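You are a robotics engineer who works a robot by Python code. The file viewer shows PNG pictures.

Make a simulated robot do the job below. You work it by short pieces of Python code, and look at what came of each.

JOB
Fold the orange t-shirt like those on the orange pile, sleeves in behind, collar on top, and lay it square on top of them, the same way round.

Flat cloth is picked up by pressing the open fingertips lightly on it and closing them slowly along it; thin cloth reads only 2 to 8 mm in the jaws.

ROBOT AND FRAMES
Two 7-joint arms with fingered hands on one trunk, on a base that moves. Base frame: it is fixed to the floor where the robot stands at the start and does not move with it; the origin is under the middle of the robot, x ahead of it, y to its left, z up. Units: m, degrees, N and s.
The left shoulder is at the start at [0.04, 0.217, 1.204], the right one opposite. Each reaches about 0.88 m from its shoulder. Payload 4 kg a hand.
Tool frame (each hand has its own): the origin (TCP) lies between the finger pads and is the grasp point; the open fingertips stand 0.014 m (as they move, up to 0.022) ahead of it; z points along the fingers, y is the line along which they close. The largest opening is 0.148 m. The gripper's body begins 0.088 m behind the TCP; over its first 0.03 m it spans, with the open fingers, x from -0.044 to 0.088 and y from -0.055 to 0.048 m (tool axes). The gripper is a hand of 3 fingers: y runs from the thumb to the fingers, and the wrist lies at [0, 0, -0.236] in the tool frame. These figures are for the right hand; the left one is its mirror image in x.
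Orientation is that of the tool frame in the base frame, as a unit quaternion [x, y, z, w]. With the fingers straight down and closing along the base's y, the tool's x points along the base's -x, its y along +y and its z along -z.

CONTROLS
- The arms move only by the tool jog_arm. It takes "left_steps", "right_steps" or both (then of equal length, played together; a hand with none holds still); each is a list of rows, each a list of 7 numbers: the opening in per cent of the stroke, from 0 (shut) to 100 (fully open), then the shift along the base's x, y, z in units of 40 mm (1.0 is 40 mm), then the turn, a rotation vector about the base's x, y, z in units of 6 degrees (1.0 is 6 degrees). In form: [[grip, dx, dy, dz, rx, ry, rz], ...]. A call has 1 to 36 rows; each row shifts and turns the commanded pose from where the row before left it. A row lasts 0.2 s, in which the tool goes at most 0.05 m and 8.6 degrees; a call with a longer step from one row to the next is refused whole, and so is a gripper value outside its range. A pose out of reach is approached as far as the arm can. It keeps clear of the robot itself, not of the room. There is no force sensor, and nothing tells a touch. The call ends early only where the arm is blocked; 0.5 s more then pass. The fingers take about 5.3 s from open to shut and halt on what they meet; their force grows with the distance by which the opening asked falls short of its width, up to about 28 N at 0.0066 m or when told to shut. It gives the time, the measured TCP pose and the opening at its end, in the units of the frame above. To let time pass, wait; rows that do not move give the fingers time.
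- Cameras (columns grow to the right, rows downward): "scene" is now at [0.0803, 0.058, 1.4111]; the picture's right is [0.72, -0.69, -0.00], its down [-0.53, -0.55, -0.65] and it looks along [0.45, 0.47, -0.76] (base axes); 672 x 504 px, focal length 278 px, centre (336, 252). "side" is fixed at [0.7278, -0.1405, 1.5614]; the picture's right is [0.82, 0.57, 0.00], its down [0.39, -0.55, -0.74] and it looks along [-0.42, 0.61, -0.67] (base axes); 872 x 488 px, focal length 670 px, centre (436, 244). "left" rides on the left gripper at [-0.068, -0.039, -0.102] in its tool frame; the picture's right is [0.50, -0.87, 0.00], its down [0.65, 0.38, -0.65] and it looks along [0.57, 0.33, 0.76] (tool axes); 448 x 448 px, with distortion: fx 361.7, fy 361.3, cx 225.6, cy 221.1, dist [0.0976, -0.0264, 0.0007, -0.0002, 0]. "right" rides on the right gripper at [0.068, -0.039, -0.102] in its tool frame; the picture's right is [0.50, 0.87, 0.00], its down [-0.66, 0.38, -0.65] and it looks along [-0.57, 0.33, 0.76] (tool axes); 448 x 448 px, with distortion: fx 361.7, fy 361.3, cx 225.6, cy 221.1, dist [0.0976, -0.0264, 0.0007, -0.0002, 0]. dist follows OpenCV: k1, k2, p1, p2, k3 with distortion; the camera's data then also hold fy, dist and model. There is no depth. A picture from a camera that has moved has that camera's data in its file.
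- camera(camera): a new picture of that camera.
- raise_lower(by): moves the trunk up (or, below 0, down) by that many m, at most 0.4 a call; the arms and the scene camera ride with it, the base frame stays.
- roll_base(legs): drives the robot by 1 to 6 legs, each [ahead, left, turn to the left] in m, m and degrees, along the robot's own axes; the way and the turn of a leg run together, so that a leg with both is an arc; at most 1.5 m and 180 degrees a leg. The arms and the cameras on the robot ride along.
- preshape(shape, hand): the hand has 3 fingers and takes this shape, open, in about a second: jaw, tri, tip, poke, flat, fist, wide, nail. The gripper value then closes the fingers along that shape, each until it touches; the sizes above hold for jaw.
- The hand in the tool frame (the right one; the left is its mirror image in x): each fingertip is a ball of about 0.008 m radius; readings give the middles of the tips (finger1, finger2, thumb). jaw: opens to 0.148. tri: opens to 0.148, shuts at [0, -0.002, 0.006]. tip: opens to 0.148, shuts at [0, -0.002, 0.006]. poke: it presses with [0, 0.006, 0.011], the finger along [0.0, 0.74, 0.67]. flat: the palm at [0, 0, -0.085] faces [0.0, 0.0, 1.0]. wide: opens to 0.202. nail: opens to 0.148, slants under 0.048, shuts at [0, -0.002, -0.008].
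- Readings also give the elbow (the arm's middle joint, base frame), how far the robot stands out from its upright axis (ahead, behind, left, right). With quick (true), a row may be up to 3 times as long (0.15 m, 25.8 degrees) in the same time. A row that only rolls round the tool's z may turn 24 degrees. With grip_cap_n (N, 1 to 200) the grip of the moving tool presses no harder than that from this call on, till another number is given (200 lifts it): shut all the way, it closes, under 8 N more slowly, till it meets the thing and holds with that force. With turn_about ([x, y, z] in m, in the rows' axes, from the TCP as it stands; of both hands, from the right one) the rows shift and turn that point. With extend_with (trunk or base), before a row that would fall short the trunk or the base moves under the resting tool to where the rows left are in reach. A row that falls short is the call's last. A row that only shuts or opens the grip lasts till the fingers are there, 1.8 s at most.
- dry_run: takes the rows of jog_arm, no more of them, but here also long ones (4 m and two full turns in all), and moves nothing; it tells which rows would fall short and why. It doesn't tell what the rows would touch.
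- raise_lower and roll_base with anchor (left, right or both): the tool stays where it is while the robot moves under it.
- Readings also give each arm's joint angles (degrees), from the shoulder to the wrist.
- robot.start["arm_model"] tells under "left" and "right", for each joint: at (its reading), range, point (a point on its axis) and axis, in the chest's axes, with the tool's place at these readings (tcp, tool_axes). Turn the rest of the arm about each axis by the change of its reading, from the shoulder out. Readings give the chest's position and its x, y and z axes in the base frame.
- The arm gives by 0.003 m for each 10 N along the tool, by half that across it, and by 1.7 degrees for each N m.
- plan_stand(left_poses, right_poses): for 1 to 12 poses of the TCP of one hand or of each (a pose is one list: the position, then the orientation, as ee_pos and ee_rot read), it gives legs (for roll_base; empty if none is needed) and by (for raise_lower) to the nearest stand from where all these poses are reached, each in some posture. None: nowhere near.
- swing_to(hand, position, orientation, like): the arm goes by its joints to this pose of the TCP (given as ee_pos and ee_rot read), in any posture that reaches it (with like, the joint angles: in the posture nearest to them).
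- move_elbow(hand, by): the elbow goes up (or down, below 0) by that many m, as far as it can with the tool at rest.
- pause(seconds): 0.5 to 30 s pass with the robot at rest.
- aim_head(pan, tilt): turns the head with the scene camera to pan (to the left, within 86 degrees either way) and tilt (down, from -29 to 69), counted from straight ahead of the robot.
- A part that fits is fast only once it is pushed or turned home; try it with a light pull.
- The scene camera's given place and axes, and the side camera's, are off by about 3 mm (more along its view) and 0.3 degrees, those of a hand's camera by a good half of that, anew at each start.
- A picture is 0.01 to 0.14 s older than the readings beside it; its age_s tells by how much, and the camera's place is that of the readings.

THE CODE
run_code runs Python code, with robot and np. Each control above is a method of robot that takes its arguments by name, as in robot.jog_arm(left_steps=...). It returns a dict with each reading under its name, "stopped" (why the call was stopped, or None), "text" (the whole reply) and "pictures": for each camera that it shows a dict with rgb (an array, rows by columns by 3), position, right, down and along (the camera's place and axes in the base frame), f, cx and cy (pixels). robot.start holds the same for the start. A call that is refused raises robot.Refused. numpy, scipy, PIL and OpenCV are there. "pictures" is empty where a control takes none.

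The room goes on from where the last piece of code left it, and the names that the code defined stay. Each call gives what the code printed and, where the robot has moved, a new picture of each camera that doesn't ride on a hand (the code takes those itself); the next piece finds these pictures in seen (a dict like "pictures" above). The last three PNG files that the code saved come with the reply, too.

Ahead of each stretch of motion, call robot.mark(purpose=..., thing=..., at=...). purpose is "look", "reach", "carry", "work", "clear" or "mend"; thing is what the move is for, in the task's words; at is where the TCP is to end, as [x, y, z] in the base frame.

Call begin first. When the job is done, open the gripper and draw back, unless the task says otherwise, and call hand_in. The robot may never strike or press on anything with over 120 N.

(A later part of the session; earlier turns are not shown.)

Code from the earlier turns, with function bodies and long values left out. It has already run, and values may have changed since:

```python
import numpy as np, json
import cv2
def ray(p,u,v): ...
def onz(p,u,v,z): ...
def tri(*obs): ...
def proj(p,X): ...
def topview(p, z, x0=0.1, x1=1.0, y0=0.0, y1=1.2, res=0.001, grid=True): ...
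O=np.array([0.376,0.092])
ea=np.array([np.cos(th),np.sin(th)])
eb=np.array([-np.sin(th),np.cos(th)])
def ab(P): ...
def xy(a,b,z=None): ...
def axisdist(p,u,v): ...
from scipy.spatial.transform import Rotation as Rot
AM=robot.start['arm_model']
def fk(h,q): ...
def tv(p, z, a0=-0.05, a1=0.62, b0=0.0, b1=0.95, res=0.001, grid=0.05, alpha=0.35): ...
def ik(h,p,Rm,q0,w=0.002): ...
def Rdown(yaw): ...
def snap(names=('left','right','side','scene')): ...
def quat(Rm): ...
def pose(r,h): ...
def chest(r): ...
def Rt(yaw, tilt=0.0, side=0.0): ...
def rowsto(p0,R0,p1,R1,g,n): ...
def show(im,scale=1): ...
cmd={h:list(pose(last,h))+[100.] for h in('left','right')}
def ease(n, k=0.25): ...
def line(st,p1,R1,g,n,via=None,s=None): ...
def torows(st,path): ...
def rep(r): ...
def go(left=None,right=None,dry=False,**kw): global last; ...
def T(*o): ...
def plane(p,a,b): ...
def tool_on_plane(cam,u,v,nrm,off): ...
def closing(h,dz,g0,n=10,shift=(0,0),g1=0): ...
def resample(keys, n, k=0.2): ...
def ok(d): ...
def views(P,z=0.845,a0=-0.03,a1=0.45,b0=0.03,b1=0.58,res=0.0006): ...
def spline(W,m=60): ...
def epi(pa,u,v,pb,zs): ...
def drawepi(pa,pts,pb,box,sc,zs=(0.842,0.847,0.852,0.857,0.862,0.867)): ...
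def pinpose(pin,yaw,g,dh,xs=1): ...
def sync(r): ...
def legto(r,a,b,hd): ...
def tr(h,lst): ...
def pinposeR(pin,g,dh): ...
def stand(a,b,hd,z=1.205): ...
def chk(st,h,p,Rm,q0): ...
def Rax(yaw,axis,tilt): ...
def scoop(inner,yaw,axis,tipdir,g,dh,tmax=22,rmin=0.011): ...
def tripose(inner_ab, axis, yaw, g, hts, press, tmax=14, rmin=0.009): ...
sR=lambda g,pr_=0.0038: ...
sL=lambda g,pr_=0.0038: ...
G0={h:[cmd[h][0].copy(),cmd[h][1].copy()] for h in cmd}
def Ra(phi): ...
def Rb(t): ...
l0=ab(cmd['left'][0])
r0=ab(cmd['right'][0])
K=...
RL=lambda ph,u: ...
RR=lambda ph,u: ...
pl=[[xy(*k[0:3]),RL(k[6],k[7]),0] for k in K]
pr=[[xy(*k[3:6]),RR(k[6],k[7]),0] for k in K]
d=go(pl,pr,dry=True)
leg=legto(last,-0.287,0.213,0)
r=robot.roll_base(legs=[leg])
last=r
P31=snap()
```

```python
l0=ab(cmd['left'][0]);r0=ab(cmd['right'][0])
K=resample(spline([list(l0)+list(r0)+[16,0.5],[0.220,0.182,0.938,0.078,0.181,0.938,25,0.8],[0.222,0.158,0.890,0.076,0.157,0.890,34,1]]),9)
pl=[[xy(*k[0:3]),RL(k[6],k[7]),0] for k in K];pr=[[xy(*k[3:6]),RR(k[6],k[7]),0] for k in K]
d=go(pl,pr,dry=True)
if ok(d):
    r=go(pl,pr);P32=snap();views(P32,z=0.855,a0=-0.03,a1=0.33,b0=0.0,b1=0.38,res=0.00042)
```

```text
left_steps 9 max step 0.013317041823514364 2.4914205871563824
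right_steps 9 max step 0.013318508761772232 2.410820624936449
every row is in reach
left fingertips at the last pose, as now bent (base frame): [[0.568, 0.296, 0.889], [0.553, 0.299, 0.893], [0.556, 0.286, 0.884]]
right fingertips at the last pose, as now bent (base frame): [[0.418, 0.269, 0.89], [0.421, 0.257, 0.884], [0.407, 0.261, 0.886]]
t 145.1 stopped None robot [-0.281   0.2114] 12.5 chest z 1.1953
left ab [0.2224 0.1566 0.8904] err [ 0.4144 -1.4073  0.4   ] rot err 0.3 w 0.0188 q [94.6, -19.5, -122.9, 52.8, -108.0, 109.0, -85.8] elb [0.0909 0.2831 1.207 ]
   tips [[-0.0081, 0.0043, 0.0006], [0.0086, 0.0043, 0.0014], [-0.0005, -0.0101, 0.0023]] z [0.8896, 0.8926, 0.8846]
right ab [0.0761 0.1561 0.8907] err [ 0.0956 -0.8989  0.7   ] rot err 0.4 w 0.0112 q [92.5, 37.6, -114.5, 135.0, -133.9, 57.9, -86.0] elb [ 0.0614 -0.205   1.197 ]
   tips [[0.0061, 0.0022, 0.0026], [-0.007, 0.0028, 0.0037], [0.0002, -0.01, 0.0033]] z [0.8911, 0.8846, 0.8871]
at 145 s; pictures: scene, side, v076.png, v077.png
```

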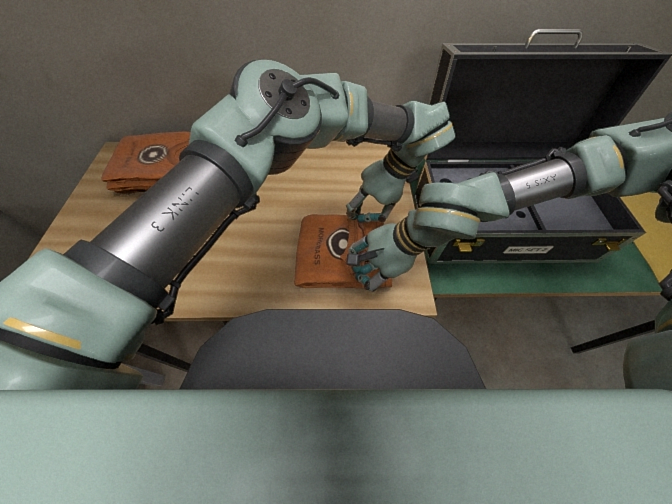

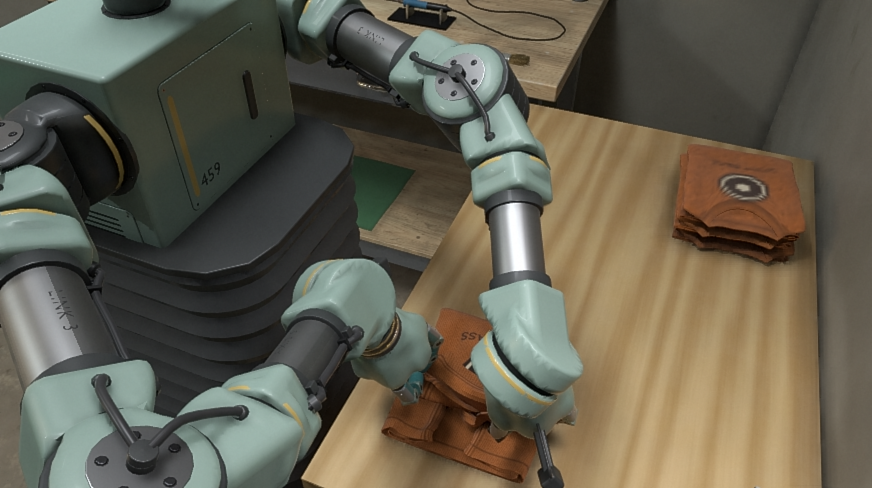

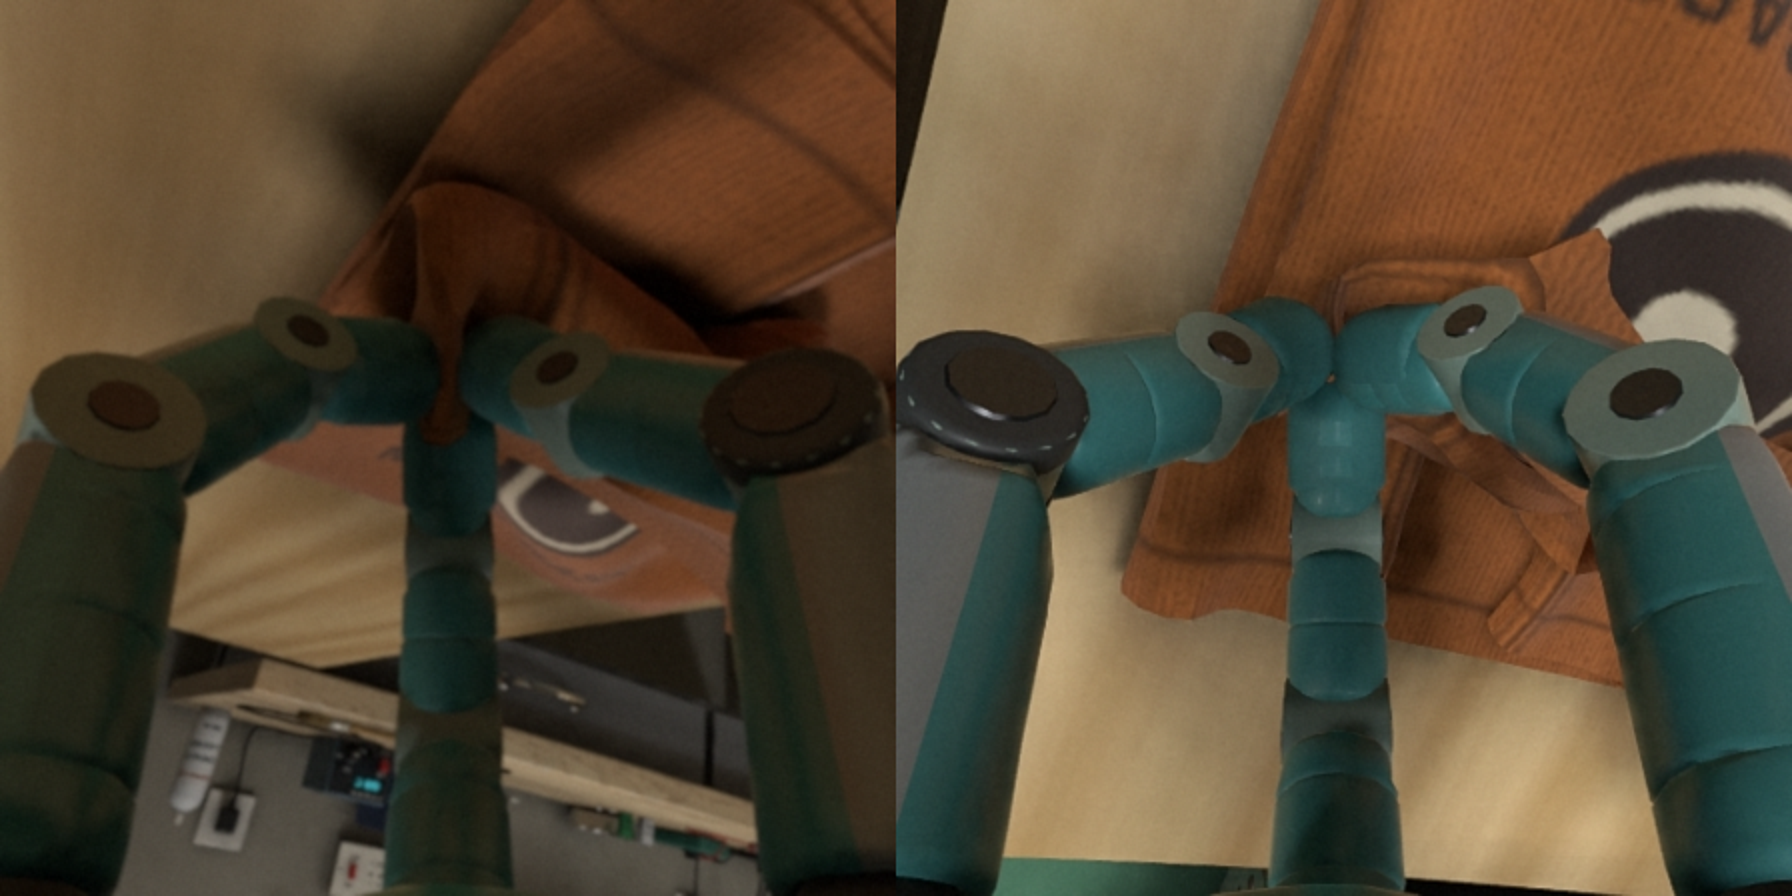

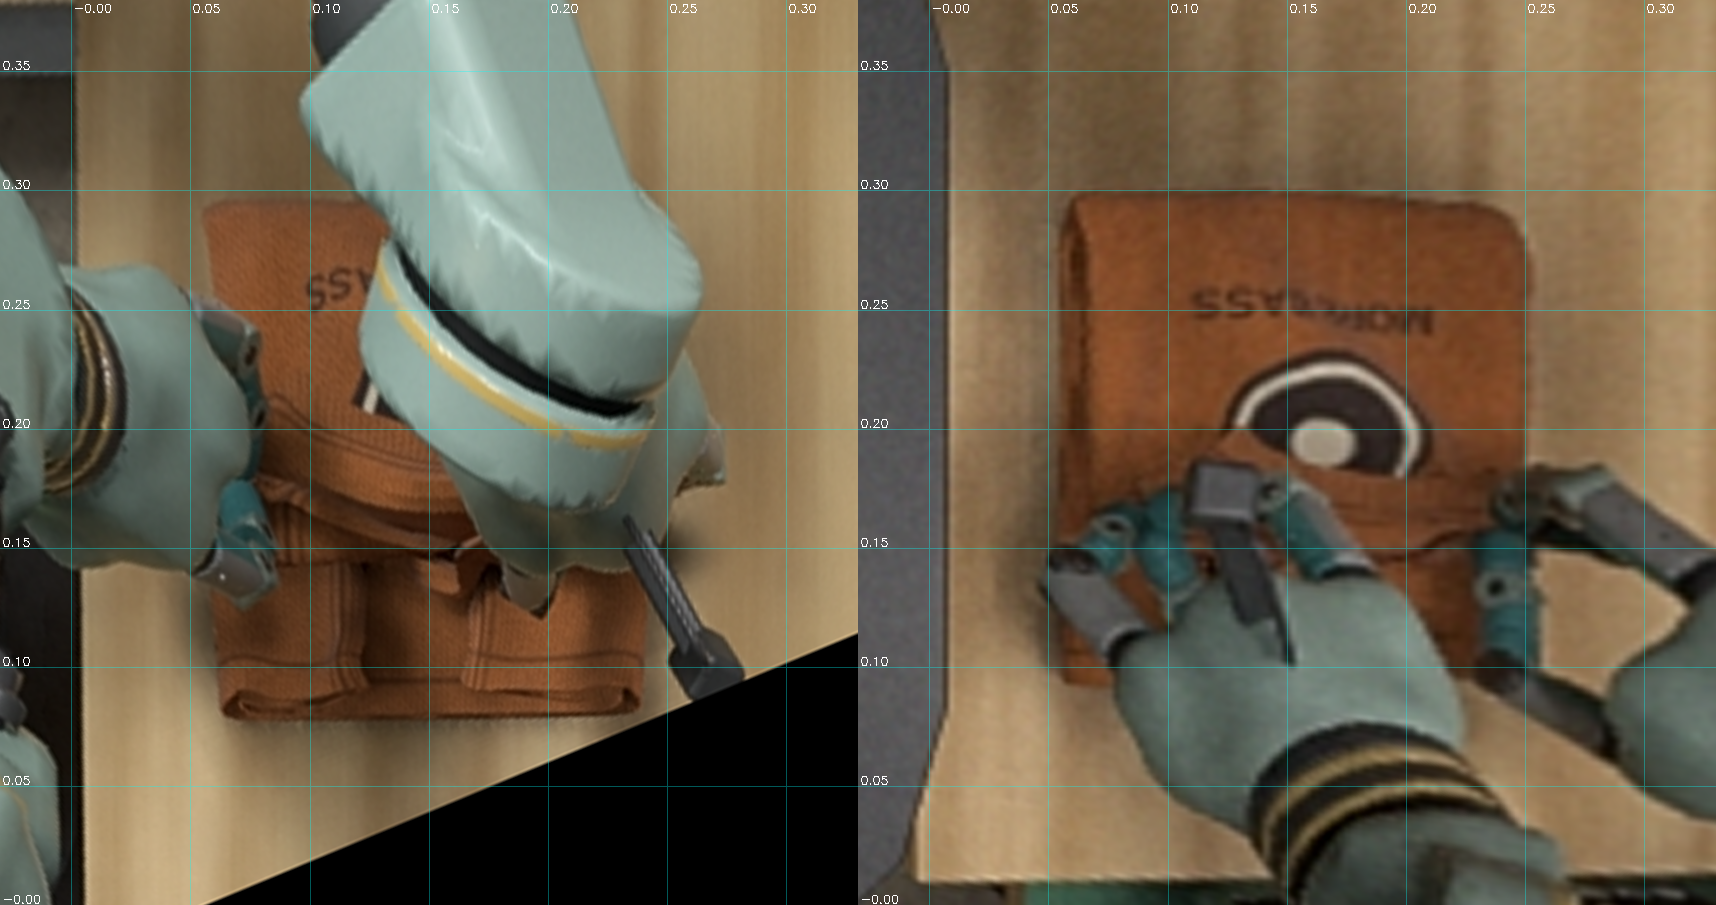

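```python
l0=ab(cmd['left'][0]);r0=ab(cmd['right'][0])
# db, dz, phi, grip
seq=[(-0.001,-0.002,34,6),(-0.002,-0.004,33,13),(-0.003,-0.005,32,19),(-0.005,-0.005,30,19),(-0.007,-0.004,28,19),(-0.011,-0.002,26,19),(-0.018,0.003,23,19),(-0.026,0.012,20,19),(-0.032,0.026,17,19),(-0.034,0.042,14,19),(-0.034,0.054,12,19),(-0.033,0.058,11,19)]
pl=[[xy(l0[0]+0.004*i/11,l0[1]+db,l0[2]+dz),RL(ph,1),g] for i,(db,dz,ph,g) in enumerate(seq)]
pr=[[xy(r0[0]-0.004*i/11,r0[1]+db,r0[2]+dz),RR(ph,1),g] for i,(db,dz,ph,g) in enumerate(seq)]
d=go(pl,pr,dry=True)
if ok(d):
    robot.mark(purpose='clear',thing="t-shirt's shoulders",at=pl[-1][0].tolist())
    r=go(pl,pr);P33=snap();views(P33,z=0.858,a0=-0.03,a1=0.33,b0=0.0,b1=0.38,res=0.00042)
```

```text
left_steps 12 max step 0.01612861529719645 3.0000000000000018
right_steps 12 max step 0.01612861529719644 3.0000000000000036
every row is in reach
left fingertips at the last pose, as now bent (base frame): [[0.579, 0.264, 0.947], [0.564, 0.268, 0.948], [0.567, 0.252, 0.945]]
right fingertips at the last pose, as now bent (base frame): [[0.422, 0.236, 0.945], [0.424, 0.222, 0.945], [0.41, 0.226, 0.943]]
t 148.0 stopped None robot [-0.281   0.2114] 12.5 chest z 1.1955
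left ab [0.2265 0.1239 0.9481] err [ 0.4795 -1.1439  0.1   ] rot err 0.2 w 0.028 q [97.4, -5.1, -104.5, 68.9, -106.2, 97.0, -76.5] elb [0.1147 0.368  1.235 ]
   tips [[-0.0195, 0.0108, 0.0059], [0.0185, 0.011, 0.0057], [-0.0004, -0.022, 0.0062]] z [0.9416, 0.9433, 0.9415]
right ab [0.0719 0.1226 0.9479] err [-0.0919 -1.3808 -0.1   ] rot err 0.3 w 0.0272 q [109.5, 25.7, -115.6, 134.9, -117.4, 77.4, -91.9] elb [ 0.0804 -0.1375  1.298 ]
   tips [[0.0187, 0.0112, 0.0054], [-0.0194, 0.0111, 0.0061], [0.0009, -0.0219, 0.006]] z [0.9443, 0.9421, 0.9399]
at 148 s; pictures: scene, side, v078.png, v079.png
```

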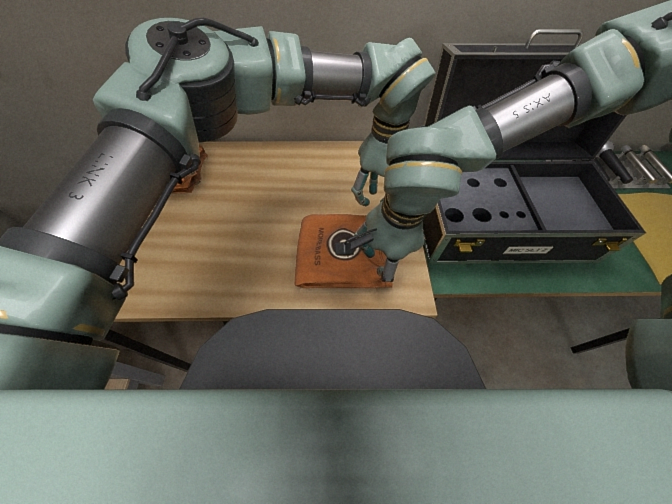

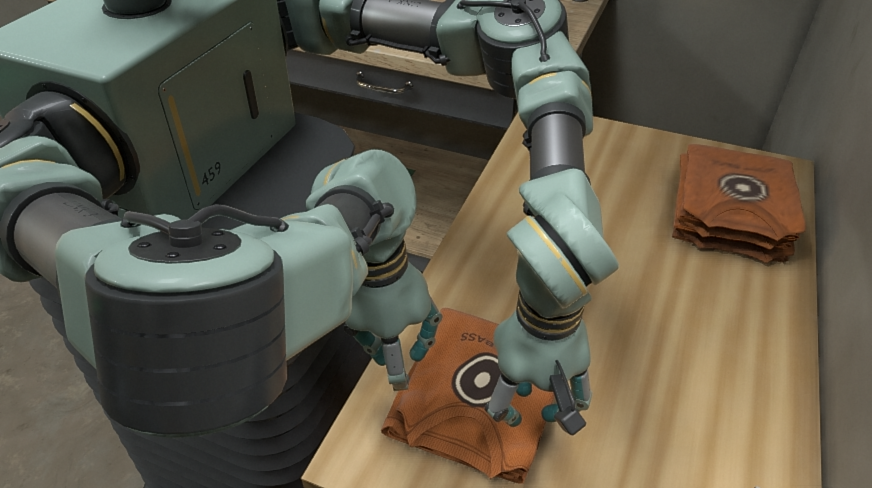

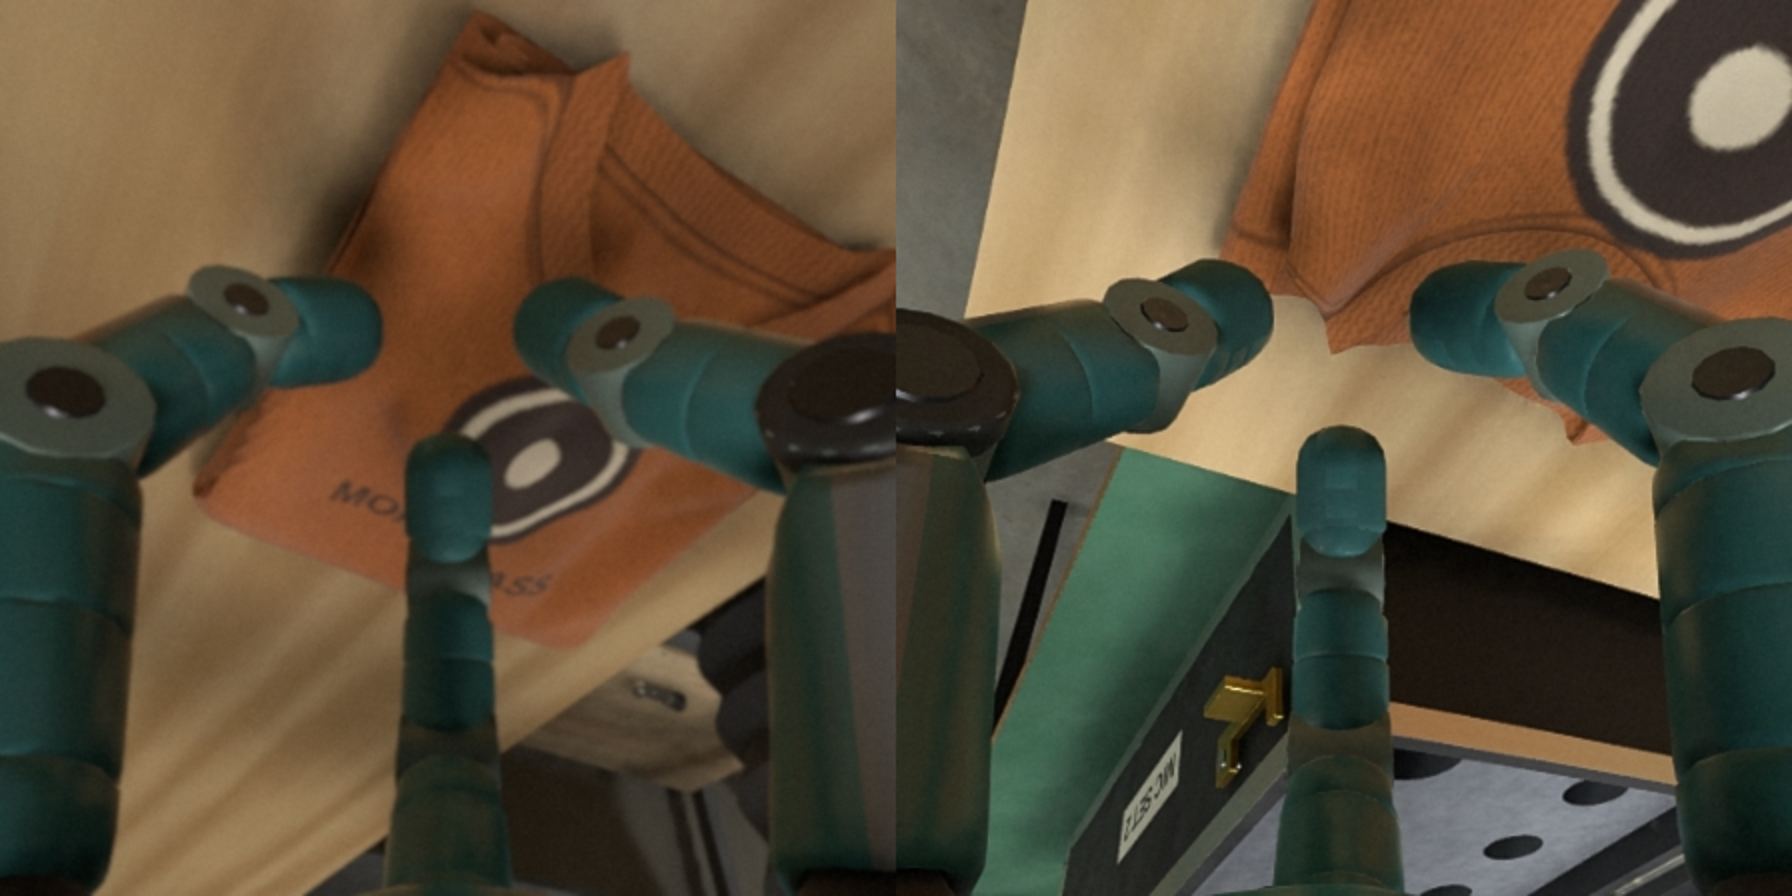

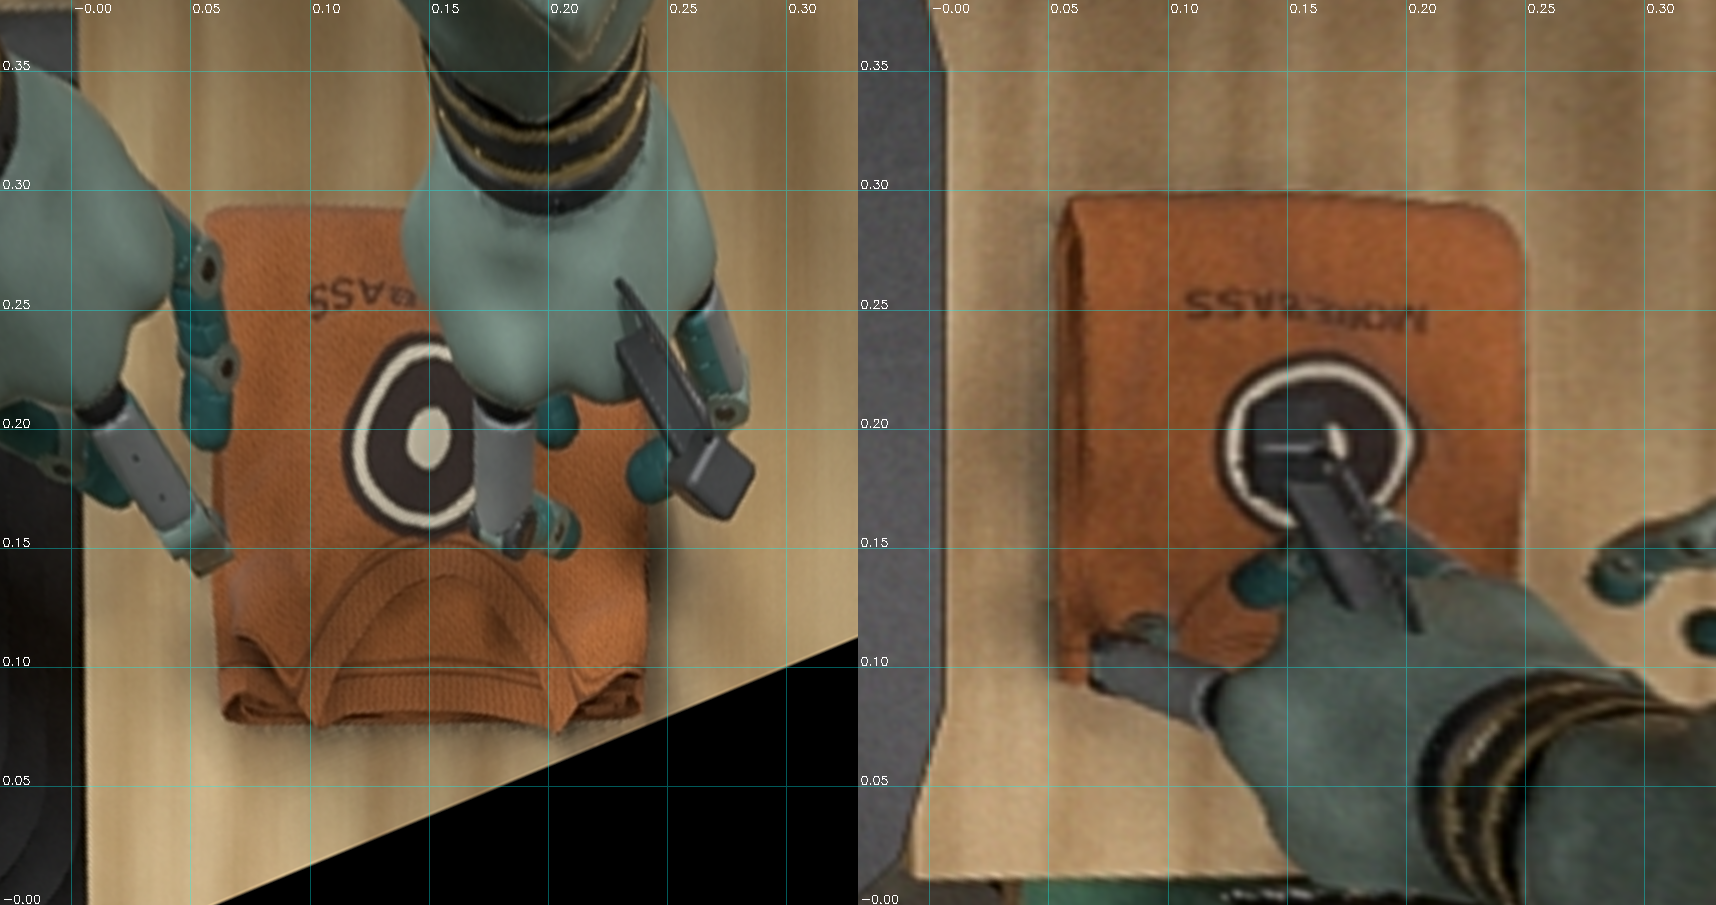

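```python
import inspect
P34=snap()
show(P34['side']['rgb'],2)
show(P34['scene']['rgb'],2)
show(np.hstack([P34['left']['rgb'],P34['right']['rgb']]),2)
```

```text
at 148 s; pictures: v080.png, v081.png, v082.png
```

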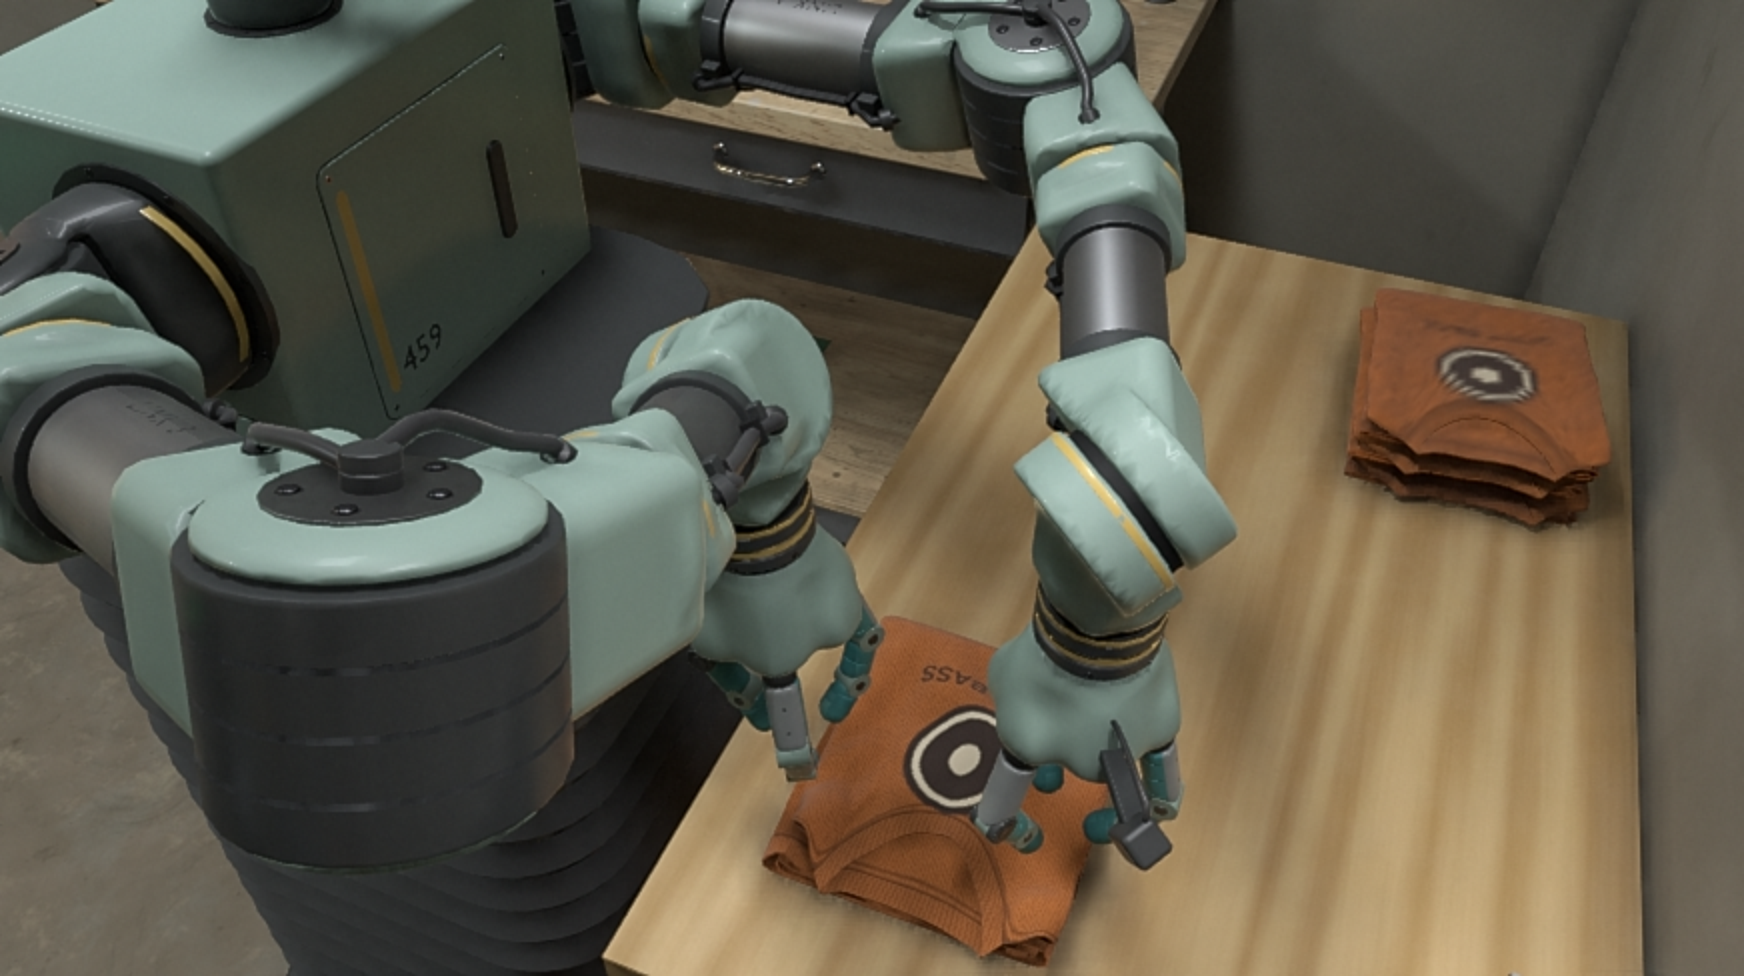

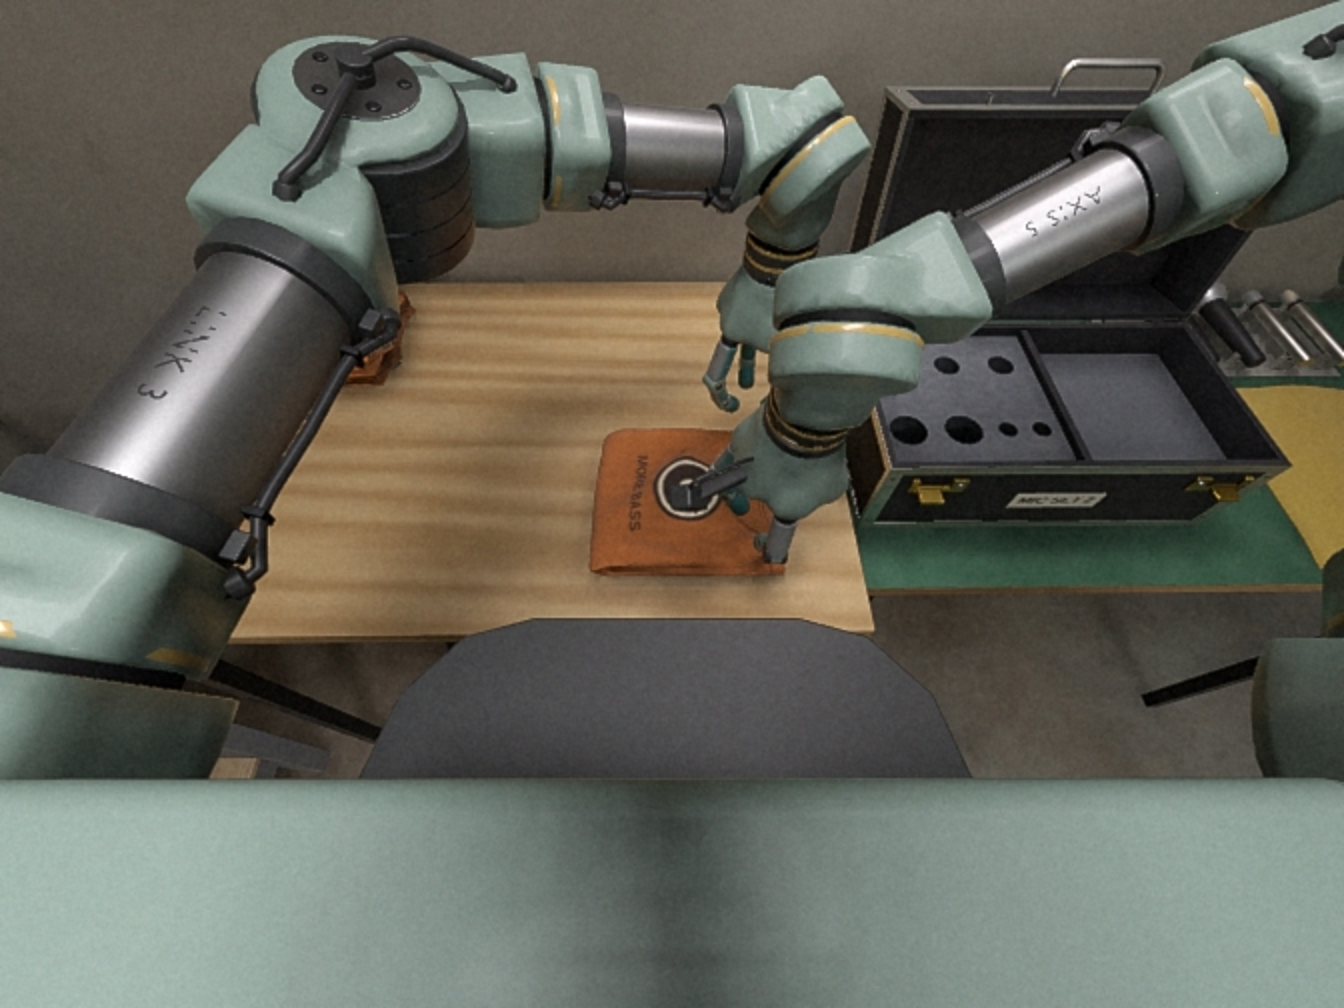

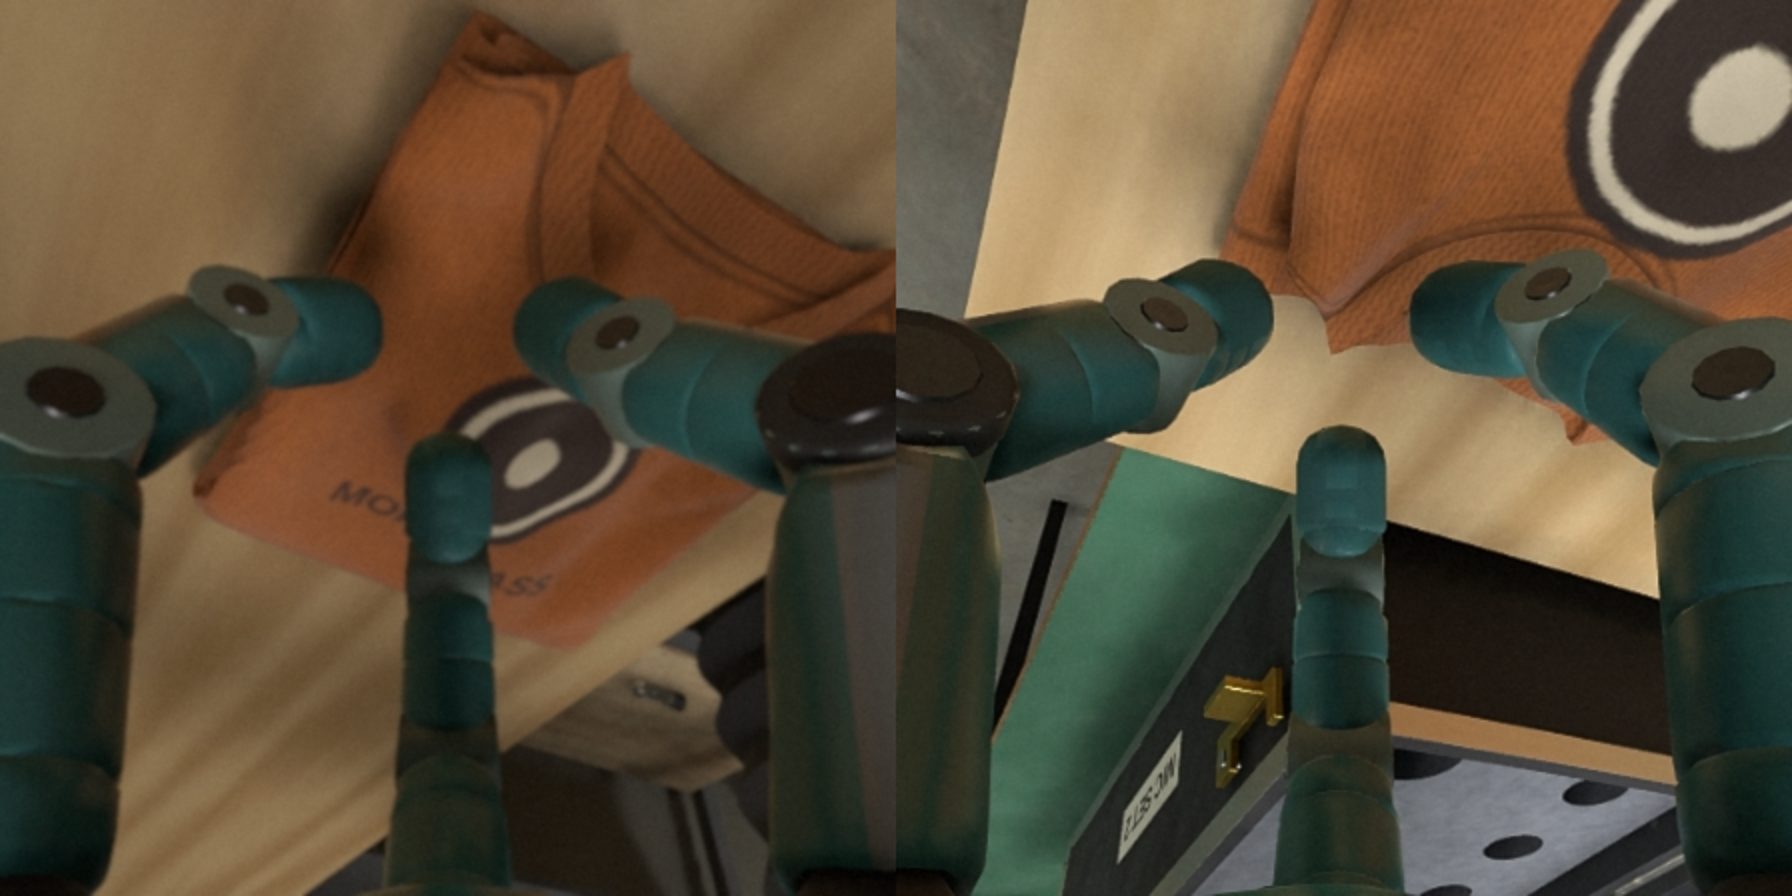

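```python
import re,os
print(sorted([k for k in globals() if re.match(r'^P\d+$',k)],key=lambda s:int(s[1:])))
ims=[]
for k in ['P24','P26','P27','P28']:
    if k in globals():
        Pk=globals()[k]; print(k,list(Pk.keys()))
        ims.append(tv(Pk['side'],0.845,-0.03,0.42,0.03,0.6,res=0.001))
show(np.hstack(ims))
ims=[]
for k in ['P24','P26','P27','P28']:
    if k in globals():
        Pk=globals()[k]
        ims.append(tv(Pk['scene'],0.845,-0.03,0.42,0.03,0.6,res=0.001))
show(np.hstack(ims))
print(os.getcwd())
```

```text
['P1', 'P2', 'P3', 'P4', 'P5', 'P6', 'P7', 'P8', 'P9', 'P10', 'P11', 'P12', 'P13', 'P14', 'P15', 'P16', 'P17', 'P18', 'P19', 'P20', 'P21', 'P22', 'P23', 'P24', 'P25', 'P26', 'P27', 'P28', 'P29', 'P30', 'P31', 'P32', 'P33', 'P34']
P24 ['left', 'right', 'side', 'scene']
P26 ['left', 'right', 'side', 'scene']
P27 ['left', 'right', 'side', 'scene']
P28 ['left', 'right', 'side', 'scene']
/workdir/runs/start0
at 148 s; pictures: v083.png, v084.png
```

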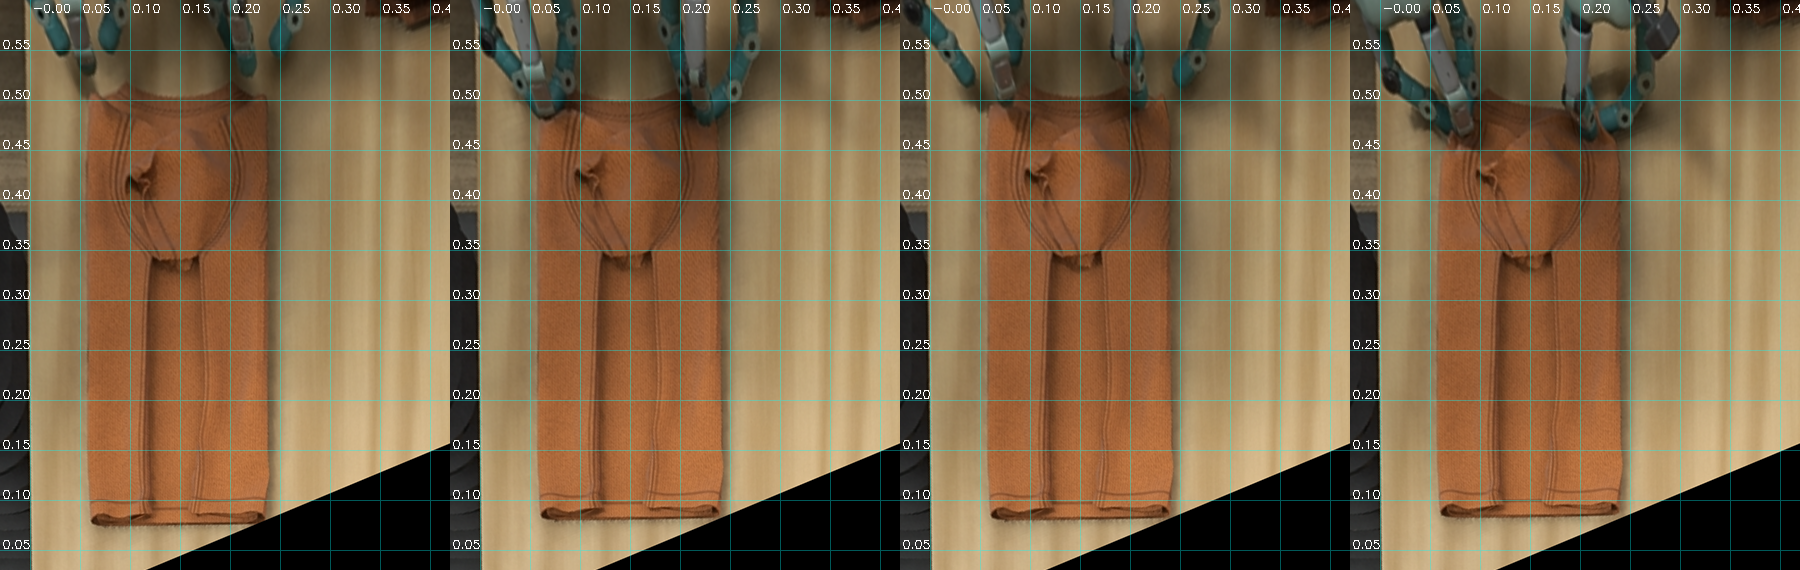

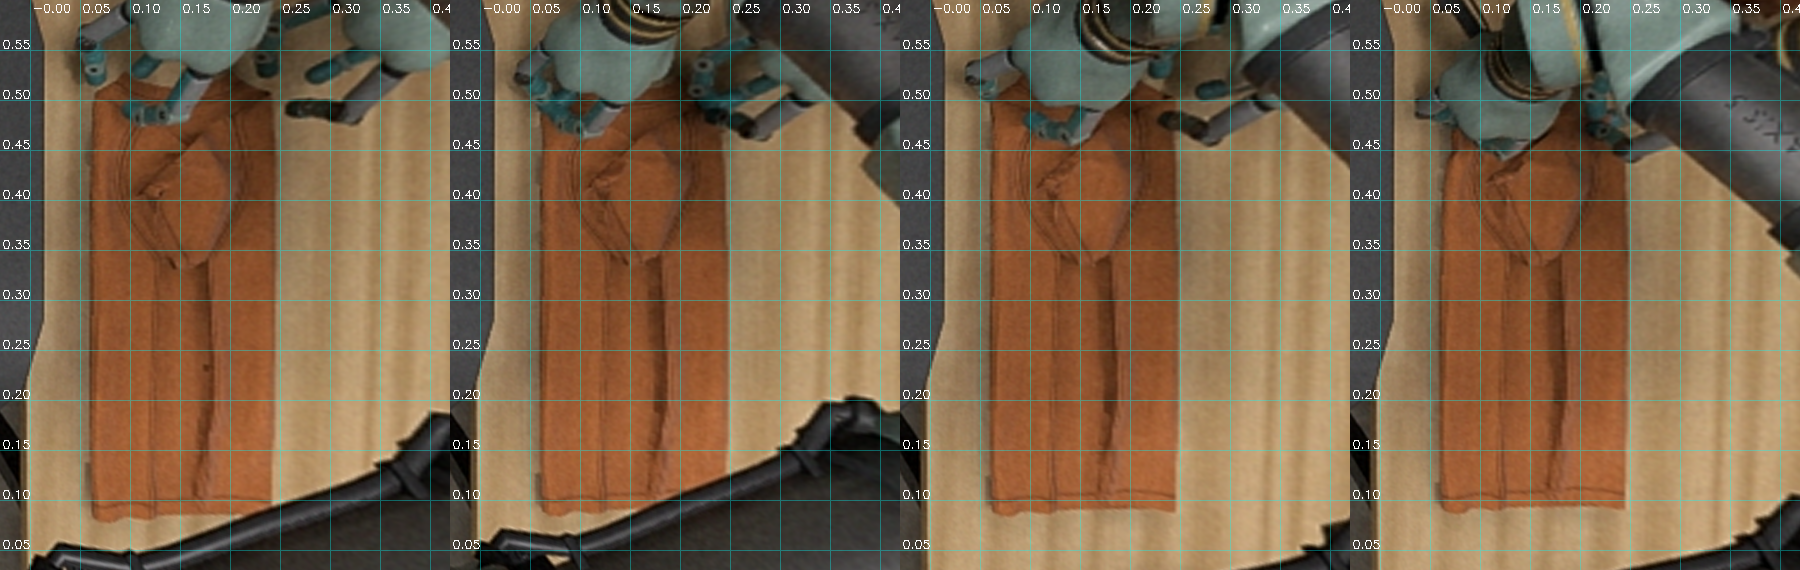

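```python
st=robot.start['pictures']
print(st.keys())
def circ(im,p,c,r,z,col,sc=2):
    t=np.linspace(0,2*np.pi,80);X=np.array([xy(c[0]+r*np.cos(u),c[1]+r*np.sin(u),z) for u in t])
    dep=(X-np.array(p['position']))@np.array(p['along'])
    uv=proj(p,X)*sc
    for i in range(79):
        if dep[i]>0.05 and dep[i+1]>0.05: cv2.line(im,tuple(int(v) for v in uv[i]),tuple(int(v) for v in uv[i+1]),col,1)
for k,p in (('side',st['side']),('scene',st['scene'])):
    im=cv2.resize(p['rgb'],None,fx=2,fy=2,interpolation=cv2.INTER_CUBIC)
    circ(im,p,(-0.53,0.21),0.28,0.0,(255,0,0));circ(im,p,(-0.285,0.58),0.28,0.0,(0,255,0))
    show(im)
print(AM['left']['range'],AM['right']['range'])
```

```text
dict_keys(['scene', 'right', 'left', 'side'])
[[-66.0, 170.0], [-23.0, 147.0], [-147.0, 147.0], [2.0, 144.0], [-164.0, 164.0], [-164.0, 164.0], [-172.0, 172.0]] [[-66.0, 170.0], [-23.0, 147.0], [-147.0, 147.0], [2.0, 144.0], [-164.0, 164.0], [-164.0, 164.0], [-172.0, 172.0]]
at 148 s; pictures: v085.png, v086.png
```

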